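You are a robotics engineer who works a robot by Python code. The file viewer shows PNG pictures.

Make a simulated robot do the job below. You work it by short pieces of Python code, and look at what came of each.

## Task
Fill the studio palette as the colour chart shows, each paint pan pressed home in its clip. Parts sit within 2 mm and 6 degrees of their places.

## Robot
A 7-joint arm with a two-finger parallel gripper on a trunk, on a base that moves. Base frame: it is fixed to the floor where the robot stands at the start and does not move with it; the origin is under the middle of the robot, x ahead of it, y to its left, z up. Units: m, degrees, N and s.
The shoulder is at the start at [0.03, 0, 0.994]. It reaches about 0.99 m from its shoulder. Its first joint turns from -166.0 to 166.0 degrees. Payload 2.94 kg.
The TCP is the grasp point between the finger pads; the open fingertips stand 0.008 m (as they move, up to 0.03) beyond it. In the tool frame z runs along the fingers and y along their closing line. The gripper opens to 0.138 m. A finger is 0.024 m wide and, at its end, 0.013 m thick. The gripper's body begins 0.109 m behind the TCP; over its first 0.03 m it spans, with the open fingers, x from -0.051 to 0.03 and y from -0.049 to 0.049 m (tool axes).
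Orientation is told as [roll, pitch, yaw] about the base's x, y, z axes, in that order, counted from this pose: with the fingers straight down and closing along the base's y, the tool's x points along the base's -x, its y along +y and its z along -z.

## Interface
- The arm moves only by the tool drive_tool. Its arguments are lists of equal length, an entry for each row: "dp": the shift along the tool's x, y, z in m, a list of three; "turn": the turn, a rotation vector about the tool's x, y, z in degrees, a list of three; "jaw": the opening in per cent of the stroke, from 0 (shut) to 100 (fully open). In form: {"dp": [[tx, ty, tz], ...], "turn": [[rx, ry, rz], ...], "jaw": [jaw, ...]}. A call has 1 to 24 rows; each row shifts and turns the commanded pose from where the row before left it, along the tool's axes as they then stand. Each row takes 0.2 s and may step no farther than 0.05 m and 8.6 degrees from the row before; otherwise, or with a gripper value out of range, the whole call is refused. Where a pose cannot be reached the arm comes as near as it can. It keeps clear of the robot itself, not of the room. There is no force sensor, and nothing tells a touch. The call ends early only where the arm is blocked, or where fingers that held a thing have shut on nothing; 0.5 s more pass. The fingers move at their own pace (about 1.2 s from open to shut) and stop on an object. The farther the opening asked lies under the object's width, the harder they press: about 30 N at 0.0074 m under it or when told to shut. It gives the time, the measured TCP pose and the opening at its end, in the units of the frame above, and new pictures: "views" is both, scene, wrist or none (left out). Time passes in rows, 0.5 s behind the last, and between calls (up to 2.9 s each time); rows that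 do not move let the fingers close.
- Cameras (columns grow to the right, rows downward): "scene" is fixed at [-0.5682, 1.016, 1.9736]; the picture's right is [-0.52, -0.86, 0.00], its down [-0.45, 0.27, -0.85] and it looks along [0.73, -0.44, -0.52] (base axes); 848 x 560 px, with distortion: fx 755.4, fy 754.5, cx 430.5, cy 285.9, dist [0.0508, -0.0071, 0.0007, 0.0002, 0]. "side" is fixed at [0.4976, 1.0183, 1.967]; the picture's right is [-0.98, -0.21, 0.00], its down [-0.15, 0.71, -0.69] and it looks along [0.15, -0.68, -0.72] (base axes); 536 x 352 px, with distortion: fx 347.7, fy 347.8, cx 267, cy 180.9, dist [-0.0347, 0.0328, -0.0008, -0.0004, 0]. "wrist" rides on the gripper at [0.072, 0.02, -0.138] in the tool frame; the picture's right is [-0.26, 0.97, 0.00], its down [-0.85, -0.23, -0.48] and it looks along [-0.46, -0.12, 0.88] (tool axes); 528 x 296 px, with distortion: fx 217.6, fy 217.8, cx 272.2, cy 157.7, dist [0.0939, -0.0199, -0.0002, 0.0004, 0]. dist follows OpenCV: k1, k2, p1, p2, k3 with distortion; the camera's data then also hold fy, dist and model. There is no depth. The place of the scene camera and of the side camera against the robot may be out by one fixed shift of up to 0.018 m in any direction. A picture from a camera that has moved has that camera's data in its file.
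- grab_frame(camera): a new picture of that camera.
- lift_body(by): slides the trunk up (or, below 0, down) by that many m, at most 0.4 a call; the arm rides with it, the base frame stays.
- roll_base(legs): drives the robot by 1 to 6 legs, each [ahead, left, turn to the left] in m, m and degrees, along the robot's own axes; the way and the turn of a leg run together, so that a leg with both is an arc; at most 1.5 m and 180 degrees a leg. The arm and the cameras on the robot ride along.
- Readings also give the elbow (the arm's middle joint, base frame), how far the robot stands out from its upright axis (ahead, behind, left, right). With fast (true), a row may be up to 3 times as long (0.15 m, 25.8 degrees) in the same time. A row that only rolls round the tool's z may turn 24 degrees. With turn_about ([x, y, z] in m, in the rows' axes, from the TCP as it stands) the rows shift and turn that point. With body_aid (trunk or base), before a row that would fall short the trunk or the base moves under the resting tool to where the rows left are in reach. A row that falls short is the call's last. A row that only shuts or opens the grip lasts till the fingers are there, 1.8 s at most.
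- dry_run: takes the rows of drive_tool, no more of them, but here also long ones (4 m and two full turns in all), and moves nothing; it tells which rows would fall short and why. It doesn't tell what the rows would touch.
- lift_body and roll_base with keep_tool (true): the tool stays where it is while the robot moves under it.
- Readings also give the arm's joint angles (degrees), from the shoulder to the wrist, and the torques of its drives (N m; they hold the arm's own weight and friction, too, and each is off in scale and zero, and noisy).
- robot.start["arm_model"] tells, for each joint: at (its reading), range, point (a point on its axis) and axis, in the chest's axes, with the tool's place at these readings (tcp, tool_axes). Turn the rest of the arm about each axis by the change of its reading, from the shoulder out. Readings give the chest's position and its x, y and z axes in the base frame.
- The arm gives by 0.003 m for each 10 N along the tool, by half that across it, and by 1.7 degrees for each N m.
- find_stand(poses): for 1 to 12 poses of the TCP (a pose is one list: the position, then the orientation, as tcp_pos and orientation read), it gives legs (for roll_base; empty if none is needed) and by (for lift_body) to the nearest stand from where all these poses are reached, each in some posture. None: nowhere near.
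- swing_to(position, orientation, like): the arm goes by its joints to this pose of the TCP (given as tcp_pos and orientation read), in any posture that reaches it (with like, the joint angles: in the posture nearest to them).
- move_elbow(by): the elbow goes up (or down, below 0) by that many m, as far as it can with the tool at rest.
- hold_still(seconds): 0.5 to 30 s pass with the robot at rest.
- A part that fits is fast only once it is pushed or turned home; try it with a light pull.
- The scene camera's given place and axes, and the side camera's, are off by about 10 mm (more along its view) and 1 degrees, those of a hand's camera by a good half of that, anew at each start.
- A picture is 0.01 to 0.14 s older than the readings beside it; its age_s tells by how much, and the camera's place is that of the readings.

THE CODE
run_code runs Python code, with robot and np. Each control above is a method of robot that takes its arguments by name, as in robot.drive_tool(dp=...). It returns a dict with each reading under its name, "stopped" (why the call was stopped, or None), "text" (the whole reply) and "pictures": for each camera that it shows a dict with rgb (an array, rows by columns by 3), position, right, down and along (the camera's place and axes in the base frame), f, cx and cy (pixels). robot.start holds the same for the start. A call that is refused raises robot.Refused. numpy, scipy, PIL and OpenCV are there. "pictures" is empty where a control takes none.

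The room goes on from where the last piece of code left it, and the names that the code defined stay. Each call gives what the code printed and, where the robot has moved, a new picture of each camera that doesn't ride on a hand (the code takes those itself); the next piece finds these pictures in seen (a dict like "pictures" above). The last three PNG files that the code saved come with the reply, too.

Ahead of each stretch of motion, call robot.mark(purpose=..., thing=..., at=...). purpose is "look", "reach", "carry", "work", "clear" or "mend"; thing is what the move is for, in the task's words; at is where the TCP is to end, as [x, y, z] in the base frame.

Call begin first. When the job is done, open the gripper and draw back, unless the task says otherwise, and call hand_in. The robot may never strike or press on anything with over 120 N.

Request:
begin()

```text
The code runs in /workdir/runs/start0.
time_s: 0.0
tcp_pos: [0.2433, 0.364, 1.1484]
orientation: [0.0, 0.0, -0.1]
width: 0.138
joint angles: [-51.7, 7.2, 9.2, 76.5, -1.1, 96.4, 60.7]
joint torques: [-0.59, -11.62, 0.52, -7.98, -0.1, -0.02, 0.04]
elbow: [0.0759, 0.0635, 1.3489]
trunk travel left (down, up): [-0.215, 0.239]
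robot x, y, heading: [0.001, 0.0019, 0.2]
stands out: [0.294, 0.283, 0.458, 0.283]
chest position: [-0.0001, 0.0004, 0.9949]
chest axes: [[1.0, 0.0, 0.0], [0.0, 1.0, 0.0], [0.0, 0.0, 1.0]]
at 0 s; pictures: scene, side
```

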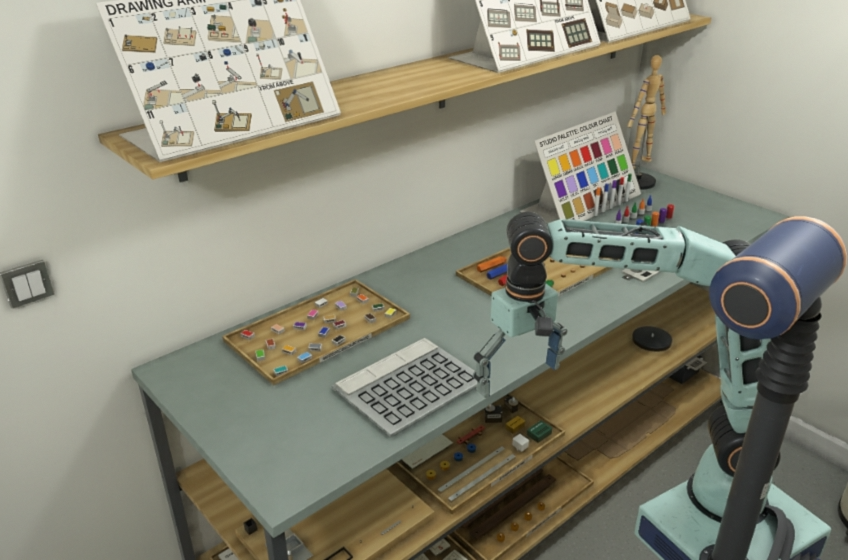

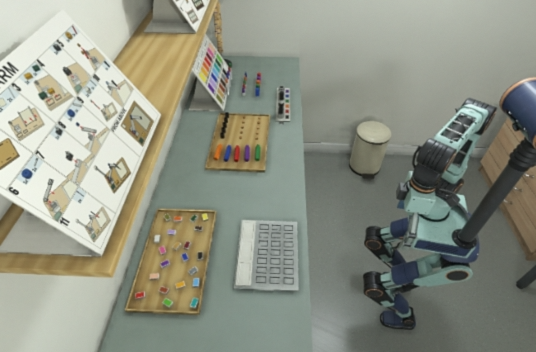

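```python
from PIL import Image
import cv2
s=robot.start
for k,v in s.items():
    if k not in('pictures',): print(k, v)
for c,p in s['pictures'].items():
    print(c,{k:v for k,v in p.items() if k!='rgb'})
def save(rgb,name,box=None,sc=1):
    im=Image.fromarray(np.asarray(rgb).astype(np.uint8))
    if box: im=im.crop(box)
    im=im.resize((int(im.width*sc),int(im.height*sc)),Image.BICUBIC)
    im.save(name)
sc0=s['pictures']['scene']; sd0=s['pictures']['side']
save(sc0['rgb'],'a.png',(520,100,680,240),7)
save(sc0['rgb'],'b.png',(210,260,490,450),5)
w=robot.grab_frame(camera='wrist')
print({k:v for k,v in w.items() if k!='pictures'})
print({k:v for k,v in w['pictures']['wrist'].items() if k!='rgb'})
save(w['pictures']['wrist']['rgb'],'c.png',None,2)
```

```text
stopped None
text time_s: 0.0
tcp_pos: [0.2433, 0.364, 1.1484]
orientation: [0.0, 0.0, -0.1]
width: 0.138
joint angles: [-51.7, 7.2, 9.2, 76.5, -1.1, 96.4, 60.7]
joint torques: [-0.59, -11.62, 0.52, -7.98, -0.1, -0.02, 0.04]
elbow: [0.0759, 0.0635, 1.3489]
trunk travel left (down, up): [-0.215, 0.239]
robot x, y, heading: [0.001, 0.0019, 0.2]
stands out: [0.294, 0.283, 0.458, 0.283]
chest position: [-0.0001, 0.0004, 0.9949]
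chest axes: [[1.0, 0.0, 0.0], [0.0, 1.0, 0.0], [0.0, 0.0, 1.0]]
time_s 0.0
tcp_pos [0.2433, 0.364, 1.1484]
orientation [0.0, 0.0, -0.1]
width 0.138
joint angles [-51.7, 7.2, 9.2, 76.5, -1.1, 96.4, 60.7]
joint torques [-0.59, -11.62, 0.52, -7.98, -0.1, -0.02, 0.04]
elbow [0.0759, 0.0635, 1.3489]
trunk travel left (down, up) [-0.215, 0.239]
robot x, y, heading [0.001, 0.0019, 0.2]
stands out [0.294, 0.283, 0.458, 0.283]
chest position [-0.0001, 0.0004, 0.9949]
chest axes [[1.0, 0.0, 0.0], [0.0, 1.0, 0.0], [0.0, 0.0, 1.0]]
arm_model {'at': [-51.72, 7.16, 9.21, 76.51, -1.15, 96.43, 60.72], 'range': [[-164.0, 164.0], [-84.0, 118.0], [-147.0, 147.0], [2.0, 147.0], [-164.0, 164.0], [-115.0, 115.0], [-172.0, 172.0]], 'point': [[0.03, 0.0, -0.14], [0.03, 0.0, 0.0], [0.0383, 0.0106, 0.1072], [0.0743, 0.0649, 0.353], [0.1274, 0.1584, 0.3995], [0.2431, 0.3647, 0.4261], [0.2431, 0.3646, 0.3561]], 'axis': [[0.0, 0.0, -1.0], [-0.785, 0.6195, 0.0], [0.0773, 0.0979, 0.9922], [-0.8732, 0.487, 0.02], [0.486, 0.8668, 0.1118], [-0.8723, 0.489, 0.0001], [-0.0002, -0.0001, -1.0]], 'slides': [False, False, False, False, False, False, False], 'tcp': [0.2431, 0.3646, 0.1541], 'tool_axes': [[-1.0, -0.0001, 0.0002], [-0.0001, 1.0, -0.0001], [-0.0002, -0.0001, -1.0]]}
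scene {'position': array([-0.5682,  1.016 ,  1.9736]), 'right': array([-0.516 , -0.8566,  0.    ]), 'down': array([-0.4489,  0.2704, -0.8517]), 'along': array([ 0.7295, -0.4395, -0.5241]), 'f': 755.4, 'cx': 430.5, 'cy': 285.9, 'fy': 754.5, 'dist': array([ 0.0508, -0.0071,  0.0007,  0.0002,  0.    ]), 'model': 'radial', 'age_s': 0.068}
wrist {'position': array([0.1698, 0.3838, 1.2889]), 'right': array([0.2629, 0.9648, 0.0013]), 'down': array([ 0.8488, -0.2319,  0.4751]), 'along': array([ 0.4587, -0.1237, -0.88  ]), 'f': 217.6, 'cx': 272.2, 'cy': 157.7, 'fy': 217.8, 'dist': array([ 0.0939, -0.0199, -0.0002,  0.0004,  0.    ]), 'model': 'radial', 'age_s': 0.035}
side {'position': array([0.4976, 1.0183, 1.967 ]), 'right': array([-0.9774, -0.2113,  0.    ]), 'down': array([-0.1525,  0.7055, -0.6921]), 'along': array([ 0.1463, -0.6765, -0.7218]), 'f': 347.7, 'cx': 267.0, 'cy': 180.9, 'fy': 347.8, 'dist': array([-0.0347,  0.0328, -0.0008, -0.0004,  0.    ]), 'model': 'radial', 'age_s': 0.113}
{'stopped': None, 'text': 'taken', 'taken': ''}
{'position': array([0.1698, 0.3838, 1.2889]), 'right': array([0.2629, 0.9648, 0.0013]), 'down': array([ 0.8488, -0.2319,  0.4751]), 'along': array([ 0.4587, -0.1237, -0.88  ]), 'f': 217.6, 'cx': 272.2, 'cy': 157.7, 'fy': 217.8, 'dist': array([ 0.0939, -0.0199, -0.0002,  0.0004,  0.    ]), 'model': 'radial', 'age_s': 0.035}
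at 0 s; pictures: a.png, b.png, c.png
```

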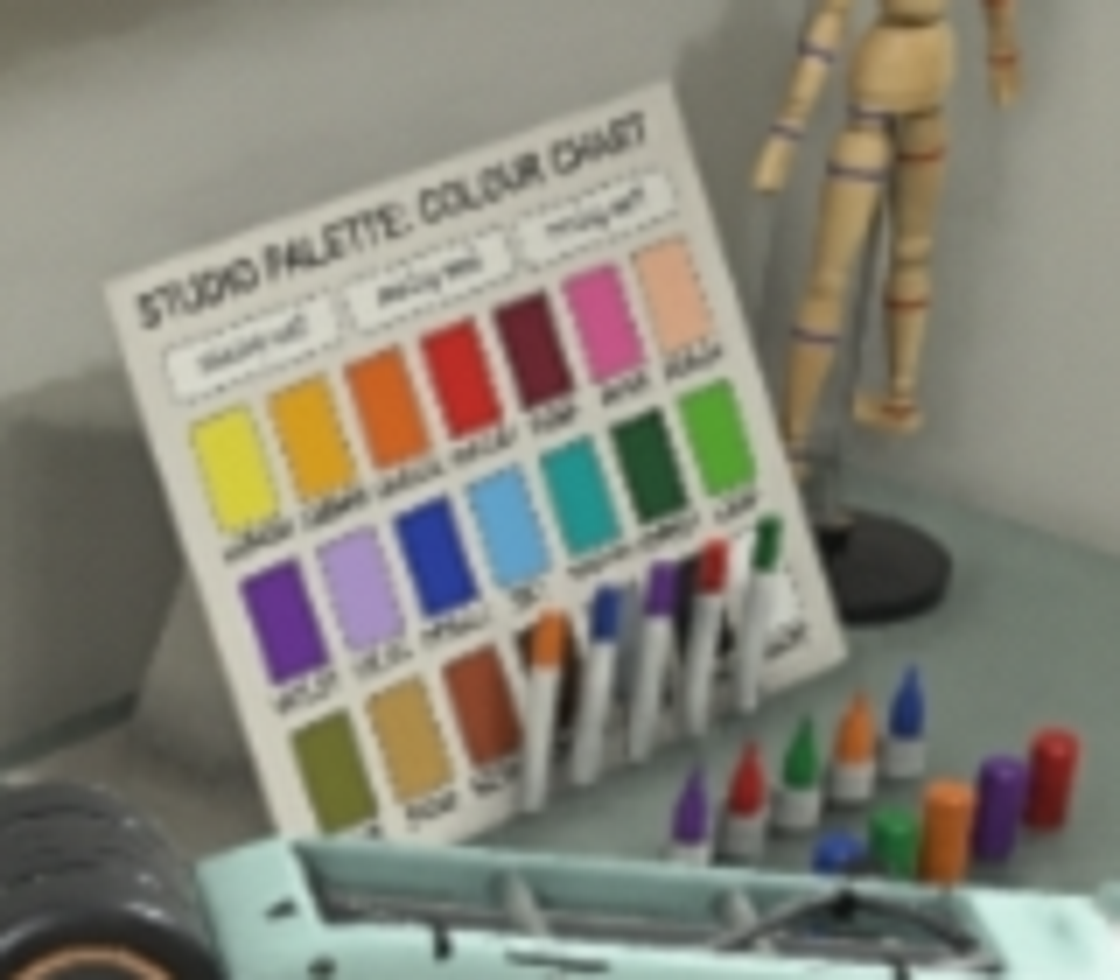

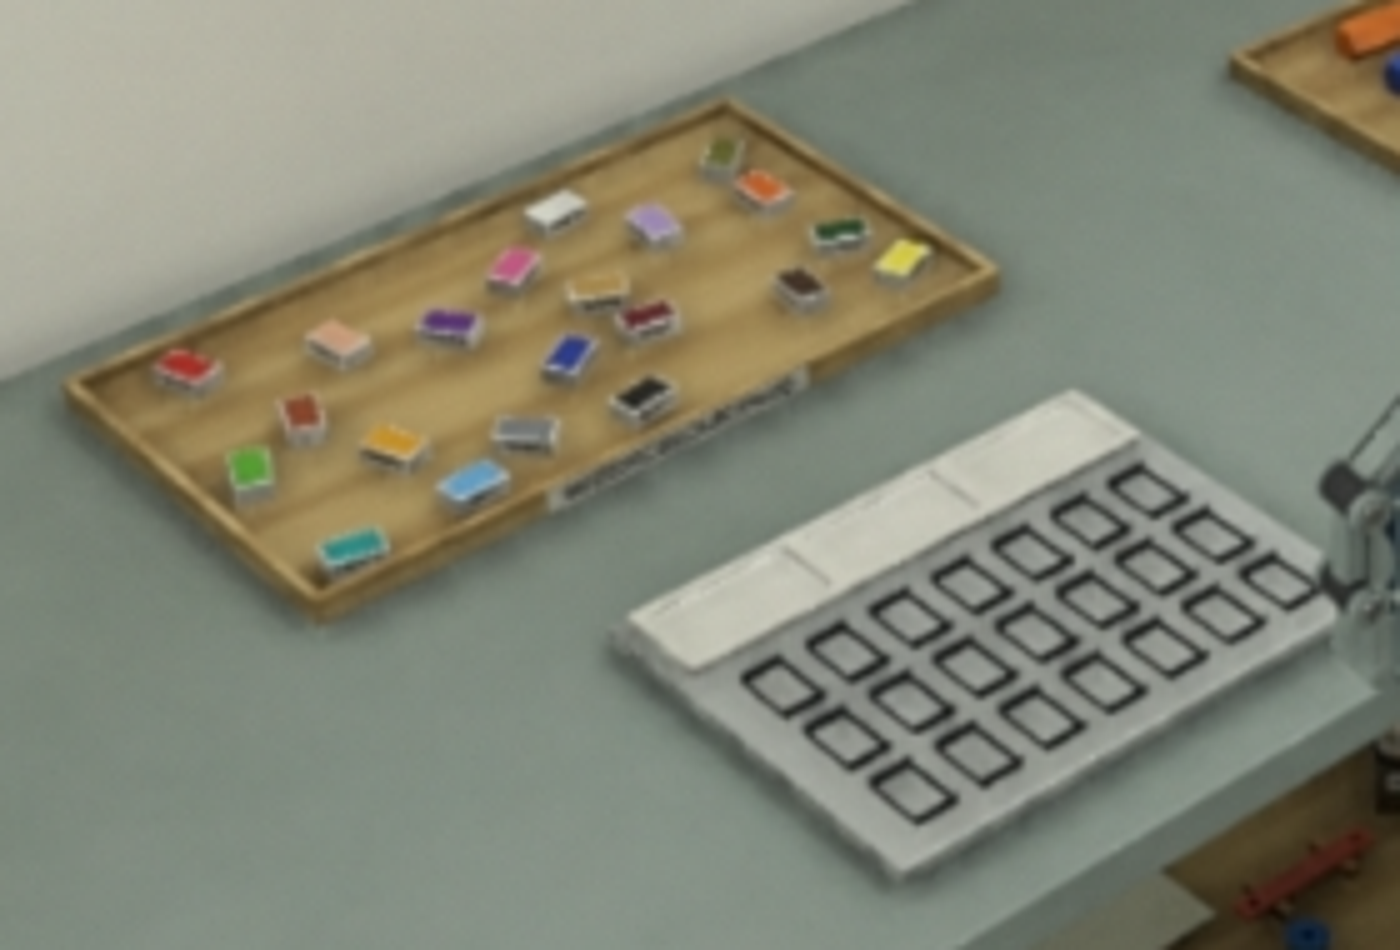

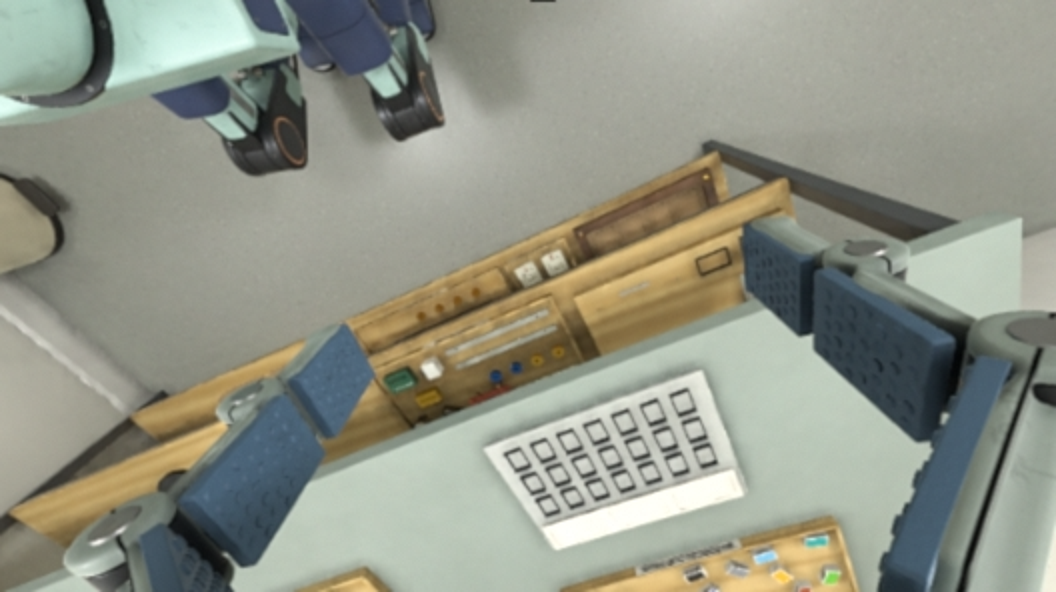

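```python
def grab(cam,n=1):
    ps=[robot.grab_frame(camera=cam)['pictures'][cam] for i in range(n)]
    p=dict(ps[-1]); p['rgb']=np.mean([q['rgb'].astype(np.float32) for q in ps],axis=0)
    if n>1: p['sd']=float(np.std(ps[0]['rgb'].astype(float)-ps[1]['rgb'].astype(float)))
    return p
import time
t=time.time()
S0=grab('scene',8); D0=grab('side',8); W0=grab('wrist',8)
print(time.time()-t,S0['sd'],D0['sd'],W0['sd'])
save(S0['rgb'],'a.png',(550,160,650,230),12)
save(D0['rgb'],'b.png',(180,25,300,125),9)
save(D0['rgb'],'c.png',(115,195,315,325),6)
```

```text
10.393182754516602 1.0836020745441282 1.0913098071559433 3.4271935802514775
at 0 s; pictures: a.png, b.png, c.png
```

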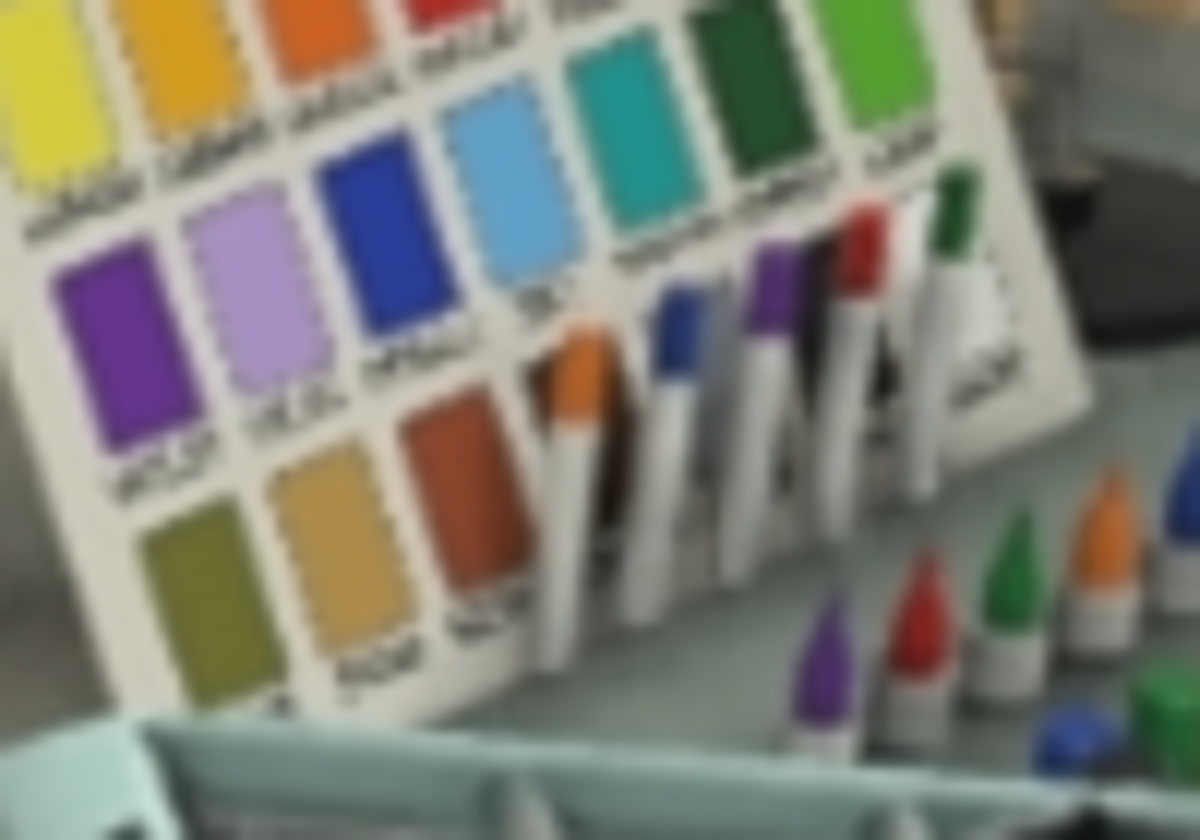

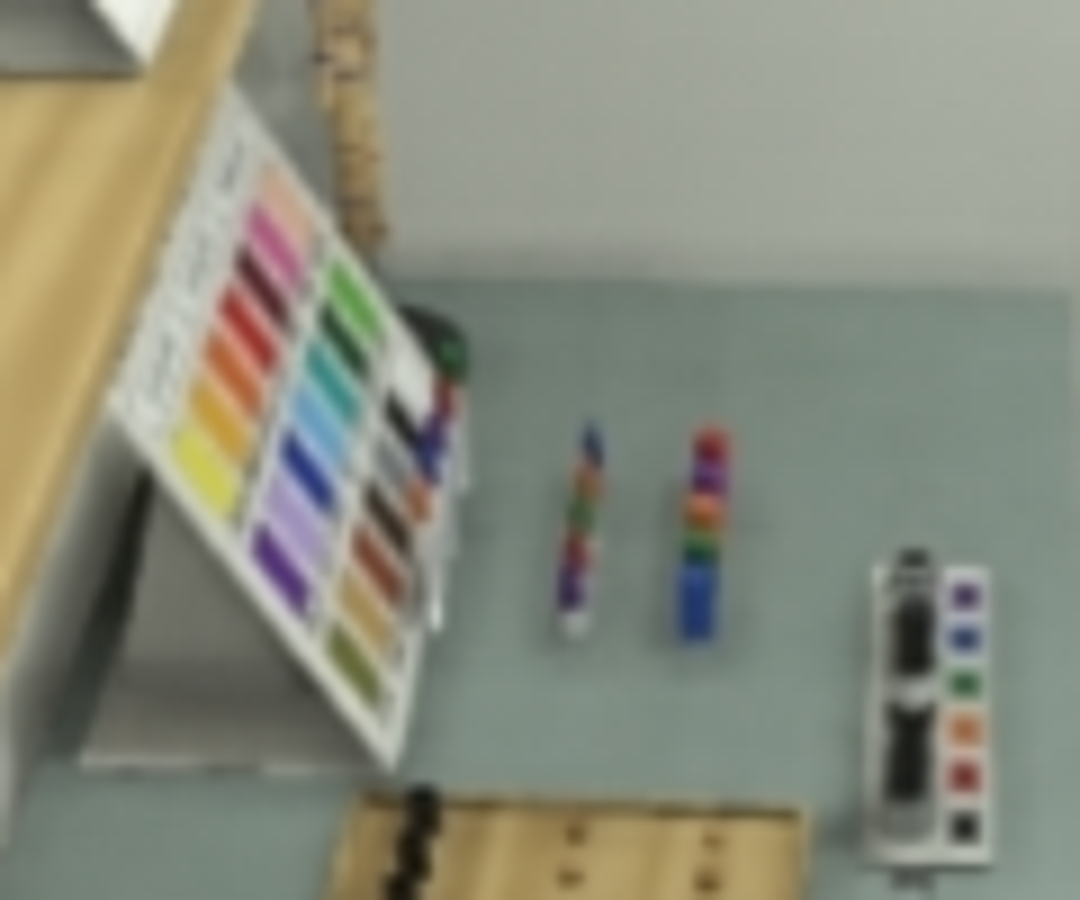

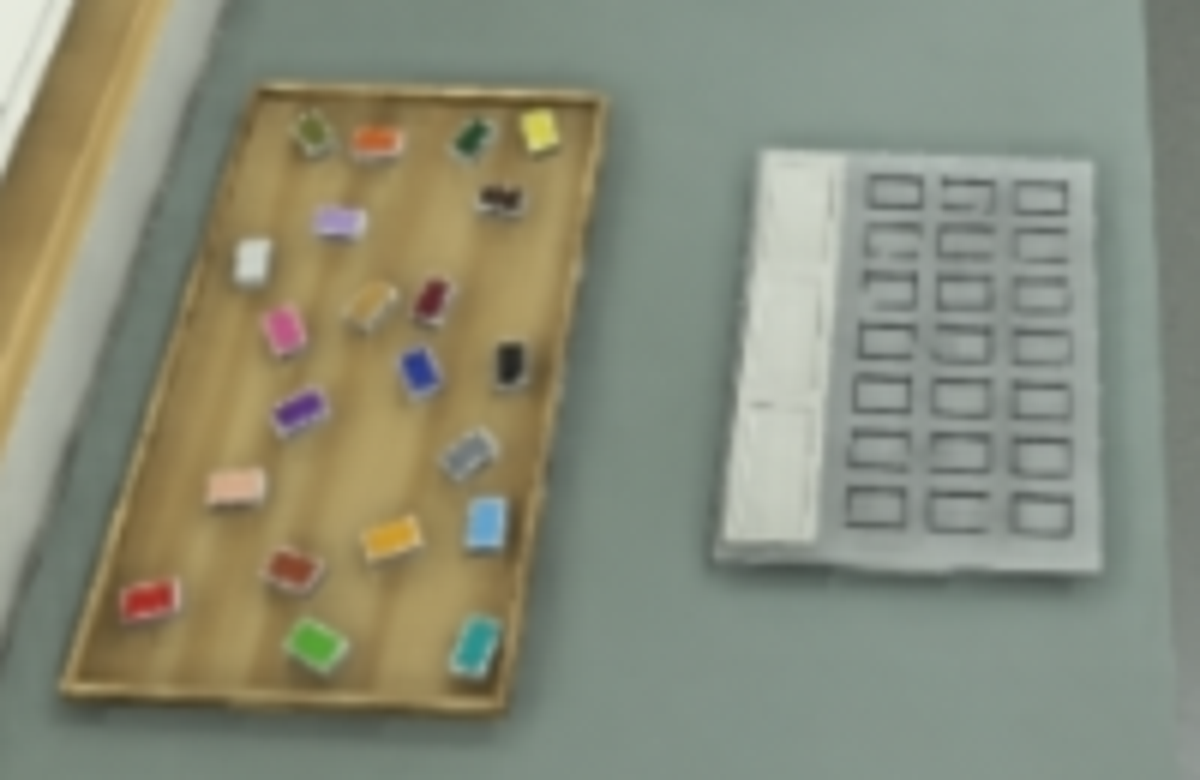

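```python
from scipy.spatial.transform import Rotation as Rot
from scipy.optimize import least_squares
np.set_printoptions(precision=4,suppress=True,linewidth=160)
def K(p): return np.array([[p['f'],0,p['cx']],[0,p['fy'],p['cy']],[0,0,1.]])
def Rc(p):
    R=np.array([p['right'],p['down'],p['along']]).T
    u,_,vt=np.linalg.svd(R); return u@vt
def rays(p,uv):
    uv=np.array(uv,float).reshape(-1,1,2)
    n=cv2.undistortPointsIter(uv,K(p),np.array(p['dist'],float),None,None,(cv2.TERM_CRITERIA_COUNT|cv2.TERM_CRITERIA_EPS,50,1e-10)).reshape(-1,2)
    d=np.c_[n,np.ones(len(n))]@Rc(p).T
    return d/np.linalg.norm(d,axis=1)[:,None]
def proj(p,X):
    X=np.array(X,float).reshape(-1,3)
    c=(X-p['position'])@Rc(p)
    x=c[:,0]/c[:,2];y=c[:,1]/c[:,2];r2=x*x+y*y
    k1,k2,p1,p2,k3=p['dist']
    f=1+k1*r2+k2*r2*r2
    xd=x*f+2*p1*x*y+p2*(r2+2*x*x); yd=y*f+p1*(r2+2*y*y)+2*p2*x*y
    return np.c_[p['f']*xd+p['cx'],p['fy']*yd+p['cy']]
def onz(p,uv,z):
    d=rays(p,uv); o=np.array(p['position'])
    return o+d*((z-o[2])/d[:,2])[:,None]
def tri(obs):
    A=np.zeros((3,3));b=np.zeros(3)
    for p,uv in obs:
        d=rays(p,uv)[0];M=np.eye(3)-np.outer(d,d);A+=M;b+=M@p['position']
    X=np.linalg.solve(A,b)
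    return X,[np.round(proj(p,X)[0]-uv,1) for p,uv in obs]
sc_px=dict(scarlet=(186,364),leaf=(249,465),sienna=(301,410),peach=(337,338),amber=(393,441),teal=(353,547),sky=(474,479),grey=(526,429),violet=(450,321),rose=(514,264),white=(555,206),cobalt=(570,352),ochre=(598,287),wine=(648,313),black=(643,392),lilac=(653,219),olive=(722,151),orange=(763,185),umber=(800,282),forest=(839,229),lemon=(902,257))
sd_px=dict(scarlet=(149,599),leaf=(315,644),sienna=(293,568),peach=(236,486),amber=(391,538),teal=(476,645),sky=(486,522),grey=(469,452),violet=(300,410),rose=(284,329),white=(252,259),cobalt=(419,370),ochre=(372,304),wine=(432,299),black=(510,362),lilac=(339,220),olive=(313,131),orange=(377,140),umber=(500,198),forest=(473,135),lemon=(540,130))
def S_(uv): return np.array([210+(uv[0]+.5)/5-.5,260+(uv[1]+.5)/5-.5])
def D_(uv): return np.array([115+(uv[0]+.5)/6-.5,195+(uv[1]+.5)/6-.5])
def W_(uv): return (np.array(uv)+.5)/2-.5
P0={}
for k in sc_px:
    X,r=tri([(S0,S_(sc_px[k])),(D0,D_(sd_px[k]))]);P0[k]=X;print(k,X,r)
for nm,a,b,c in [('r0c0',(783,686),(876,507),(706,456)),('r2c0',(912,790),(1041,514),(683,403)),('r0c6',(1147,490),(895,192),(548,506)),('r2c6',(1280,582),(1040,197),(517,460))]:
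    print(nm,tri([(S0,S_(a)),(D0,D_(b))]),tri([(S0,S_(a)),(D0,D_(b)),(W0,W_(c))]))
```

```text
scarlet [1.0287 0.5965 0.8624] [array([ 1.4, -1. ]), array([-0.4,  1.3])]
leaf [0.9262 0.601  0.8648] [array([ 1.2, -0.8]), array([-0.3,  1.1])]
sienna [0.9559 0.5626 0.8656] [array([ 1.3, -1. ]), array([-0.3,  1.2])]
peach [1.01   0.5222 0.8635] [array([ 1.6, -1.2]), array([-0.4,  1.4])]
amber [0.909  0.533  0.8647] [array([ 1.3, -1. ]), array([-0.3,  1.2])]
teal [0.8396 0.5817 0.8639] [array([ 1.1, -0.8]), array([-0.2,  1. ])]
sky [0.8596 0.5113 0.8644] [array([ 1.2, -0.9]), array([-0.3,  1.1])]
grey [0.8846 0.4723 0.8649] [array([ 1.4, -1.2]), array([-0.3,  1.3])]
violet [0.9937 0.4671 0.864 ] [array([ 1.4, -1.1]), array([-0.3,  1.3])]
rose [1.0262 0.417  0.8643] [array([ 1.5, -1.3]), array([-0.3,  1.4])]
white [1.0666 0.3747 0.8654] [array([ 1.6, -1.5]), array([-0.4,  1.5])]
cobalt [0.9335 0.4267 0.8658] [array([ 1.3, -1.2]), array([-0.3,  1.2])]
ochre [0.9786 0.39   0.8676] [array([ 1.4, -1.3]), array([-0.3,  1.3])]
wine [0.9438 0.3779 0.867 ] [array([ 1.3, -1.2]), array([-0.3,  1.3])]
black [0.8811 0.4101 0.8668] [array([ 1.4, -1.2]), array([-0.3,  1.3])]
lilac [1.023  0.3367 0.8686] [array([ 1.6, -1.5]), array([-0.3,  1.5])]
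olive [1.0687 0.2728 0.8675] [array([ 1.6, -1.7]), array([-0.3,  1.6])]
orange [1.0241 0.2703 0.8679] [array([ 1.5, -1.5]), array([-0.3,  1.4])]
umber [0.9284 0.297  0.8678] [array([ 1.4, -1.4]), array([-0.3,  1.4])]
forest [0.9625 0.2549 0.8693] [array([ 1.7, -1.8]), array([-0.3,  1.7])]
lemon [0.921  0.2398 0.8687] [array([ 1.5, -1.6]), array([-0.3,  1.4])]
r0c0 (array([0.643 , 0.4535, 0.864 ]), [array([ 1. , -0.9]), array([-0.2,  0.9])]) (array([0.6359, 0.4632, 0.8761]), [array([-1.6, -1.9]), array([1.2, 2.1]), array([-2.8,  0.9])])
r2c0 (array([0.549 , 0.4385, 0.8661]), [array([ 0.9, -0.8]), array([-0.1,  0.8])]) (array([0.5437, 0.4471, 0.8761]), [array([-1.5, -1.6]), array([1.1, 1.9]), array([-2.7,  1. ])])
r0c6 (array([0.6803, 0.2364, 0.8672]), [array([ 1.2, -1.3]), array([-0.2,  1.1])]) (array([0.6764, 0.2447, 0.8743]), [array([-0.8, -1.7]), array([0.3, 1.9]), array([-2.1,  0.5])])
r2c6 (array([0.5878, 0.2202, 0.8669]), [array([ 1.2, -1.3]), array([-0.2,  1.1])]) (array([0.5851, 0.2274, 0.8721]), [array([-0.7, -1.5]), array([0.3, 1.9]), array([-2.2,  0.8])])
at 0 s; pictures: none, as the robot has not moved
```

```python
save(D0['rgb'],'a.png',(270,60,536,352),4)
save(S0['rgb'],'b.png',(100,250,848,560),2)
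save(W0['rgb'],'c.png',None,3)
zt=0.855
print('table corners scene',onz(S0,[(132,371),(272,533),(400,452),(690,282),(780,214)],zt))
print('side edge',onz(D0,[(300,57),(312,350),(305,200)],zt))
print('wrist edge',onz(W0,W_([(1020,218),(600,362),(320,478)]),zt))
print('feet',onz(D0,[(380,320),(414,322),(397,329)],0.02))
for k in ['white','olive','scarlet']:
    print(robot.find_stand(poses=[list(P0[k])+[0,0,10],[0.55,0.44,0.87,0,0,10],[0.59,0.22,0.87,0,0,10]])['text'])
print(robot.find_stand(poses=[list(P0[k])+[0,0,10] for k in ['white','olive','scarlet']]+[[0.55,0.44,0.87,0,0,10],[0.59,0.22,0.87,0,0,10]])['text'])
```

```text
table corners scene [[ 1.0243  0.8832  0.855 ]
 [ 0.3973  0.774   0.855 ]
 [ 0.4572  0.4722  0.855 ]
 [ 0.628  -0.5628  0.855 ]
 [ 0.7826 -1.145   0.855 ]]
side edge [[ 0.7499 -1.2056  0.855 ]
 [ 0.4389  0.6428  0.855 ]
 [ 0.5429  0.0512  0.855 ]]
wrist edge [[ 0.413   0.7837  0.855 ]
 [ 0.4739  0.37    0.855 ]
 [ 0.5571 -0.0386  0.855 ]]
feet [[ 0.0395  0.1213  0.02  ]
 [-0.148   0.0933  0.02  ]
 [-0.0527  0.1531  0.02  ]]
legs: None
by: None
legs: None
by: None
legs: None
by: None
legs: None
by: None
at 0 s; pictures: scene, side, a.png, b.png, c.png
```

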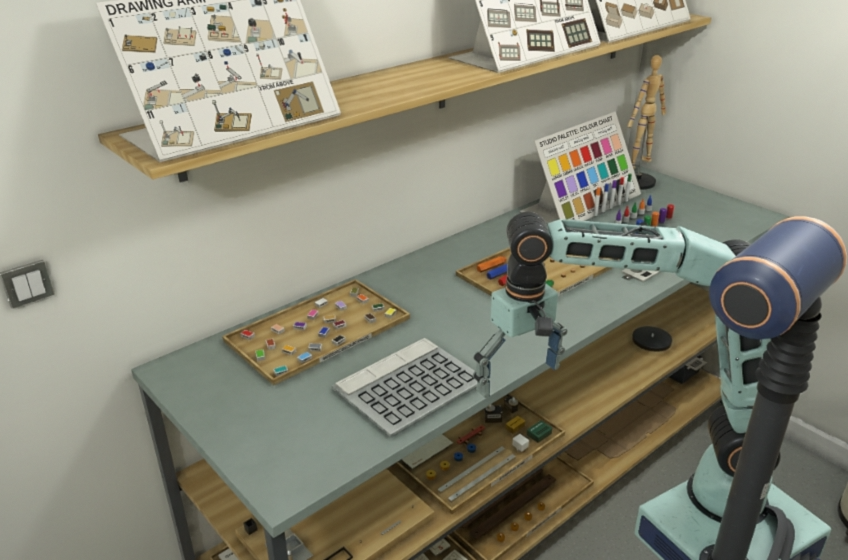

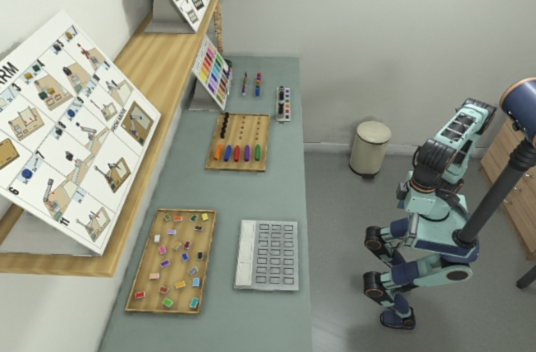

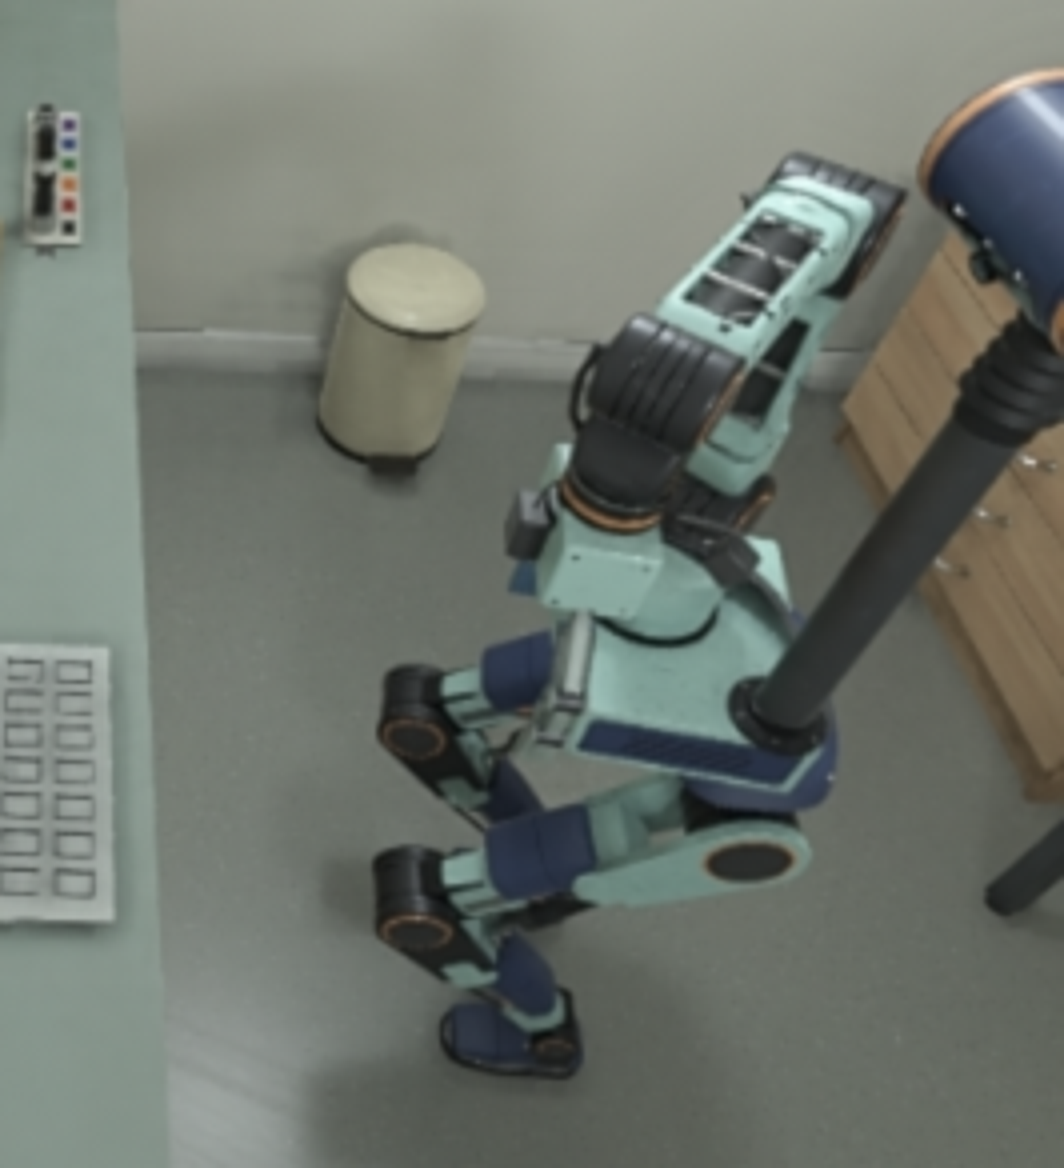

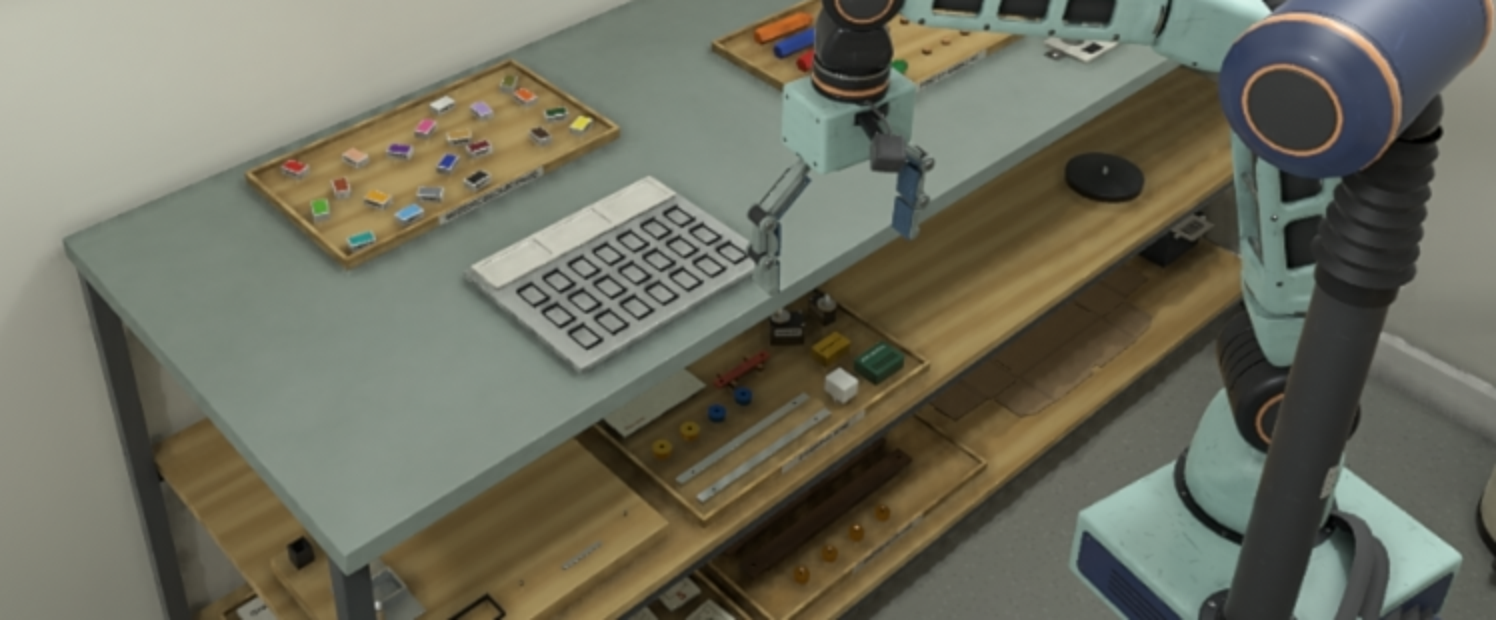

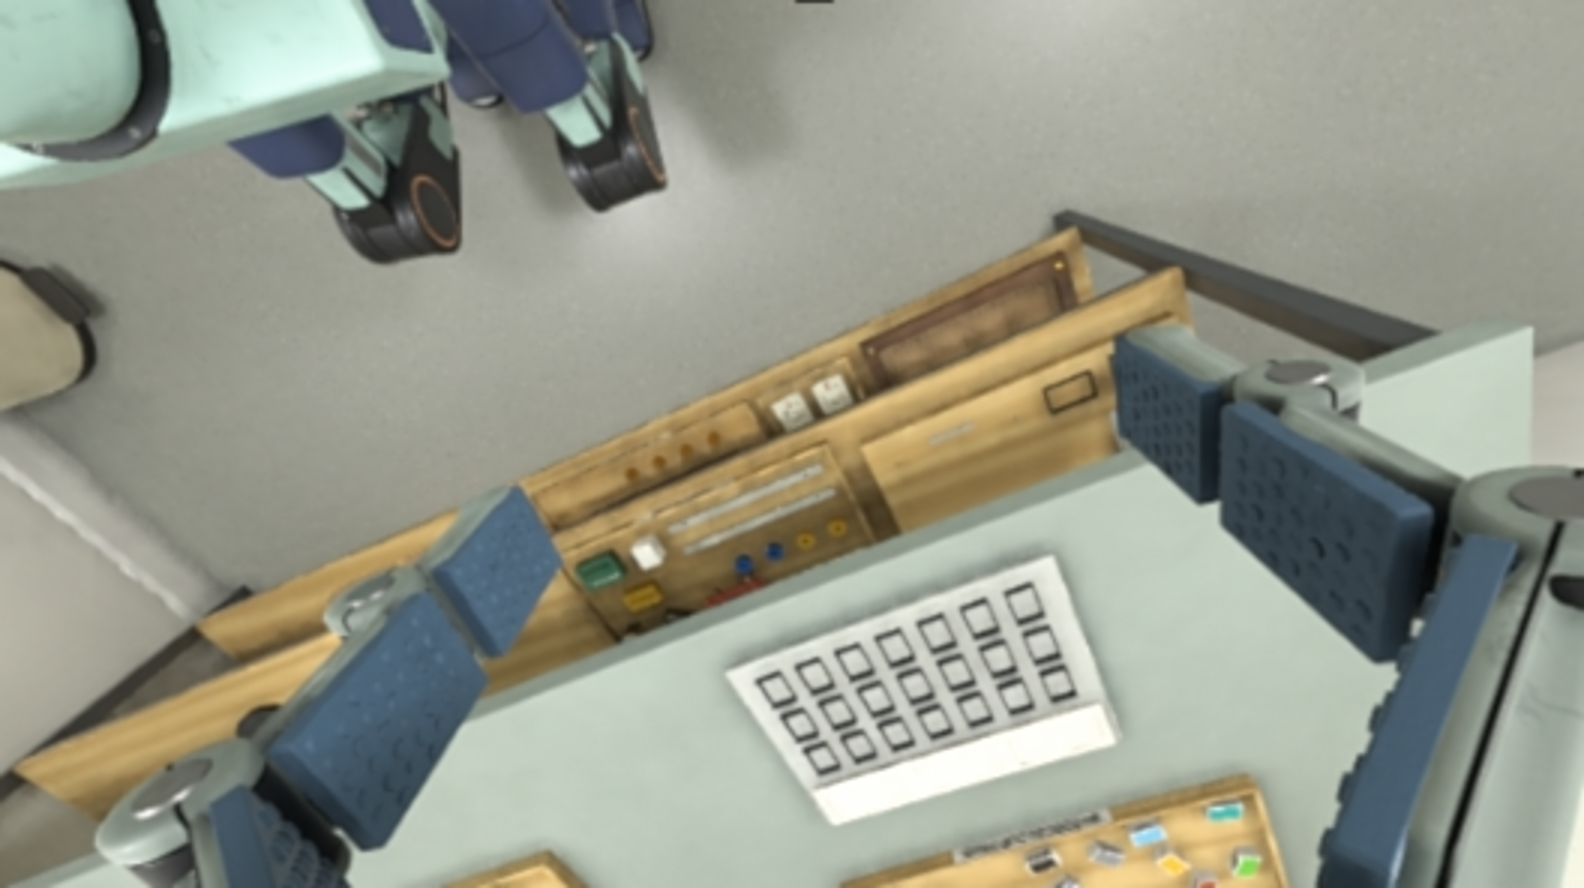

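```python
th=np.radians(10);U=np.array([np.cos(th),np.sin(th),0]);V=np.array([-np.sin(th),np.cos(th),0]);Z=np.array([0,0,1.])
def uvz(X): X=np.array(X);return np.array([X@U,X@V,X[...,2]]).T
def D4(uv): return np.array([270+(uv[0]+.5)/4-.5,60+(uv[1]+.5)/4-.5])
def W3(uv): return (np.array(uv)+.5)/3-.5
def S2(uv): return np.array([100+(uv[0]+.5)/2-.5,250+(uv[1]+.5)/2-.5])
print('knee L',tri([(D0,D4((415,931))),(W0,W3((648,137)))]))
print('knee R',tri([(D0,D4((413,738))),(W0,W3((435,212)))]))
print('hip corner',tri([(S0,S2((1080,513))),(W0,W3((385,45)))]))
print('shelf corner front',tri([(S0,(152,168)),(D0,(111,273))]))
print('leg foot',uvz(onz(W0,W3([(1062,212)]),0)))
for k,X in P0.items(): print(k,uvz(X))
for k in ['teal','lemon','cobalt','violet','peach']:
    print(k,robot.find_stand(poses=[list(P0[k])+[0,0,10]])['text'])
for pitch in [-10,-20,-30,-40]:
    print(pitch,robot.find_stand(poses=[list(P0['white'])+[0,pitch,10]])['text'])
save(S0['rgb'],'a.png',(80,80,480,260),3)
save(D0['rgb'],'b.png',(0,0,268,352),3)
```

```text
knee L (array([0.1533, 0.1819, 0.4169]), [array([2.1, 1.6]), array([-0.5,  3.7])])
knee R (array([ 0.1599, -0.1063,  0.3993]), [array([0.7, 1.2]), array([-0.9,  1.7])])
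hip corner (array([0.0857, 0.1711, 0.873 ]), [array([-2.8,  1.4]), array([-4.6, -0.6])])
shelf corner front (array([0.8286, 0.7797, 1.4191]), [array([-0.6,  0.4]), array([ 0.2, -0.7])])
leg foot [[0.5662 0.6818 0.    ]]
scarlet [1.1166 0.4088 0.8624]
leaf [1.0165 0.4311 0.8648]
sienna [1.0391 0.3881 0.8656]
peach [1.0854 0.3389 0.8635]
amber [0.9878 0.367  0.8647]
teal [0.9278 0.4271 0.8639]
sky [0.9353 0.3543 0.8644]
grey [0.9532 0.3115 0.8649]
violet [1.0598 0.2875 0.864 ]
rose [1.083  0.2325 0.8643]
white [1.1155 0.1838 0.8654]
cobalt [0.9934 0.2581 0.8658]
ochre [1.0315 0.2142 0.8676]
wine [0.9951 0.2082 0.867 ]
black [0.9389 0.2509 0.8668]
lilac [1.0659 0.1539 0.8686]
olive [1.0999 0.0831 0.8675]
orange [1.0555 0.0884 0.8679]
umber [0.9659 0.1312 0.8678]
forest [0.9922 0.0839 0.8693]
lemon [0.9487 0.0762 0.8687]
teal legs: [[0.675, 1.125, 0.0]]
by: 0.1
lemon legs: [[0.225, 0.225, 0.0]]
by: 0.1
cobalt legs: None
by: None
violet legs: None
by: None
peach legs: None
by: None
-10 legs: None
by: None
-20 legs: None
by: None
-30 legs: None
by: None
-40 legs: [[0.225, 0.225, 0.0]]
by: 0.0
at 0 s; pictures: scene, side, a.png, b.png
```

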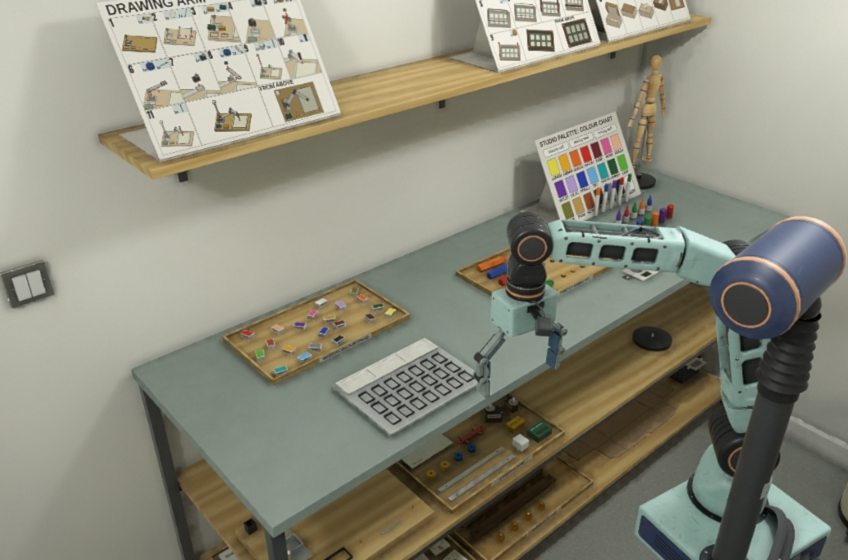

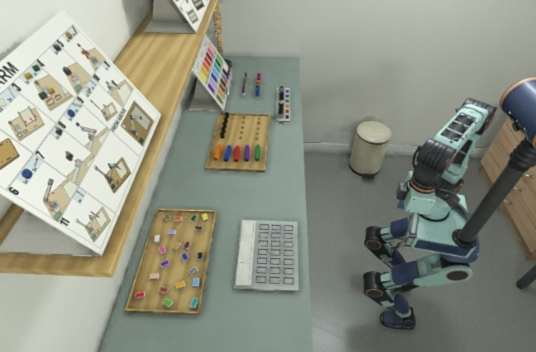

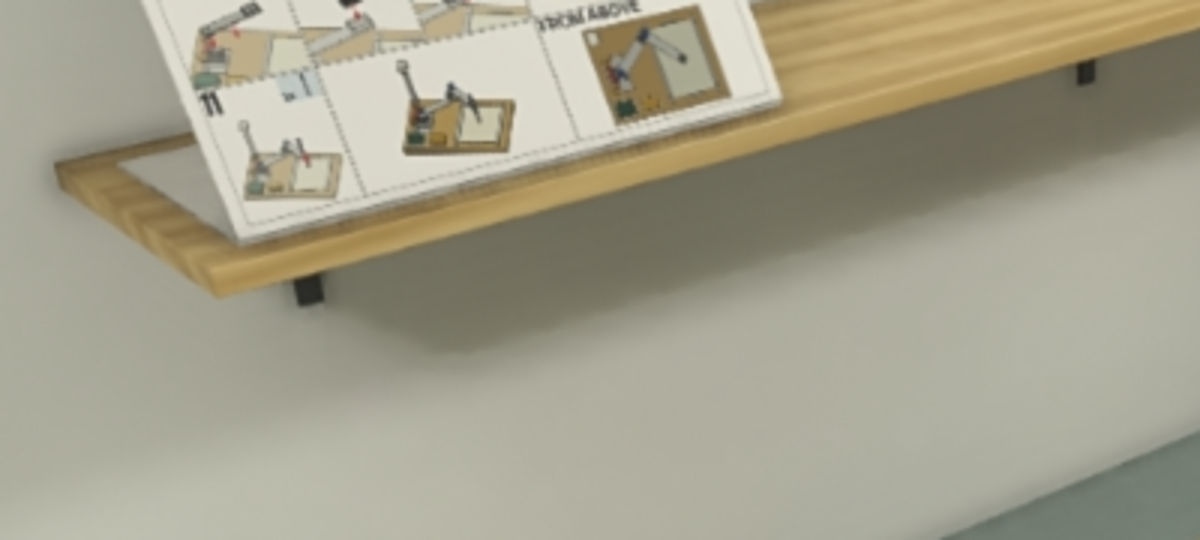

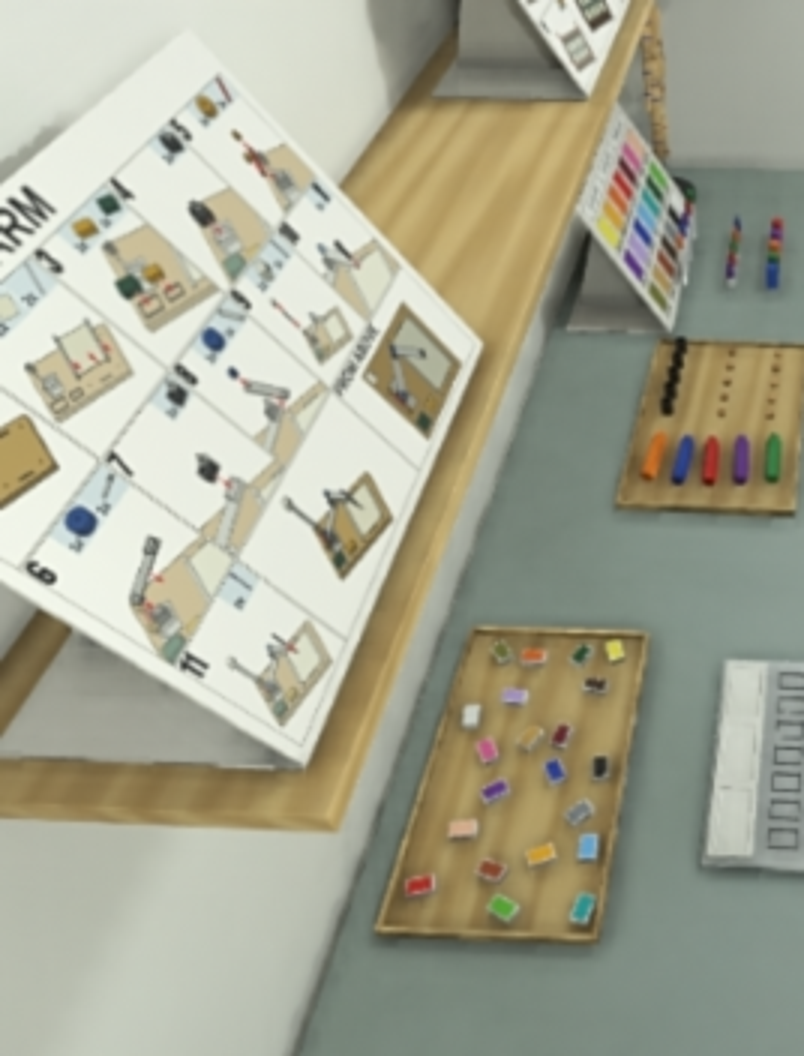

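```python
LOG=[]
def show(r):
    print({k:r[k] for k in ['time_s','tcp_pos','orientation','width','joint angles','joint torques','robot x, y, heading','stands out','chest position','stopped'] if k in r})
tgt=0.14*U+0.25*V
tcp_end=tgt+0.243*U+0.364*V+np.array([0,0,1.318])
robot.mark(purpose='reach',thing='paint pans',at=[float(x) for x in tcp_end])
r=robot.lift_body(by=0.17);show(r)
W1=grab('wrist',4);D1=grab('side',2);r1=r
r=robot.roll_base(legs=[[float(tgt[0]),float(tgt[1]),10.0]]);show(r);print(r['text'])
W2=grab('wrist',6);D2=grab('side',2);r2=r
save(W1['rgb'],'a.png',None,3);save(W2['rgb'],'b.png',None,3);save(D2['rgb'],'c.png',(270,60,536,352),4)
```

```text
{'time_s': 2.6, 'tcp_pos': [0.2425, 0.3642, 1.3177], 'orientation': [0.0, 0.0, -0.1], 'width': 0.138, 'joint angles': [-51.5, 7.2, 9.4, 76.5, -1.2, 96.4, 60.7], 'joint torques': [-0.38, -11.76, 0.38, -8.37, -0.06, 0.1, 0.04], 'robot x, y, heading': [0.001, 0.0019, 0.2], 'stands out': [0.294, 0.283, 0.458, 0.283], 'chest position': [0.0001, 0.001, 1.1654], 'stopped': None}
{'time_s': 6.4, 'tcp_pos': [0.2493, 0.6814, 1.3185], 'orientation': [-0.1, 0.0, 9.9], 'width': 0.138, 'joint angles': [-43.2, 7.5, 19.1, 76.5, -2.5, 96.5, 61.9], 'joint torques': [-0.33, -11.85, 0.69, -7.99, 0.07, -0.02, -0.03], 'robot x, y, heading': [0.0702, 0.282, 9.7], 'stands out': [0.295, 0.283, 0.458, 0.283], 'chest position': [0.0714, 0.2818, 1.1649], 'stopped': None}
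time_s: 6.4
tcp_pos: [0.2493, 0.6814, 1.3185]
orientation: [-0.1, 0.0, 9.9]
width: 0.138
joint angles: [-43.2, 7.5, 19.1, 76.5, -2.5, 96.5, 61.9]
joint torques: [-0.33, -11.85, 0.69, -7.99, 0.07, -0.02, -0.03]
elbow: [0.1364, 0.3532, 1.5168]
trunk travel left (down, up): [-0.385, 0.069]
robot x, y, heading: [0.0702, 0.282, 9.7]
stands out: [0.295, 0.283, 0.458, 0.283]
chest position: [0.0714, 0.2818, 1.1649]
chest axes: [[0.9852, 0.1712, -0.0005], [-0.1712, 0.9852, -0.0005], [0.0004, 0.0005, 1.0]]
at 6 s; pictures: scene, side, a.png, b.png, c.png
```

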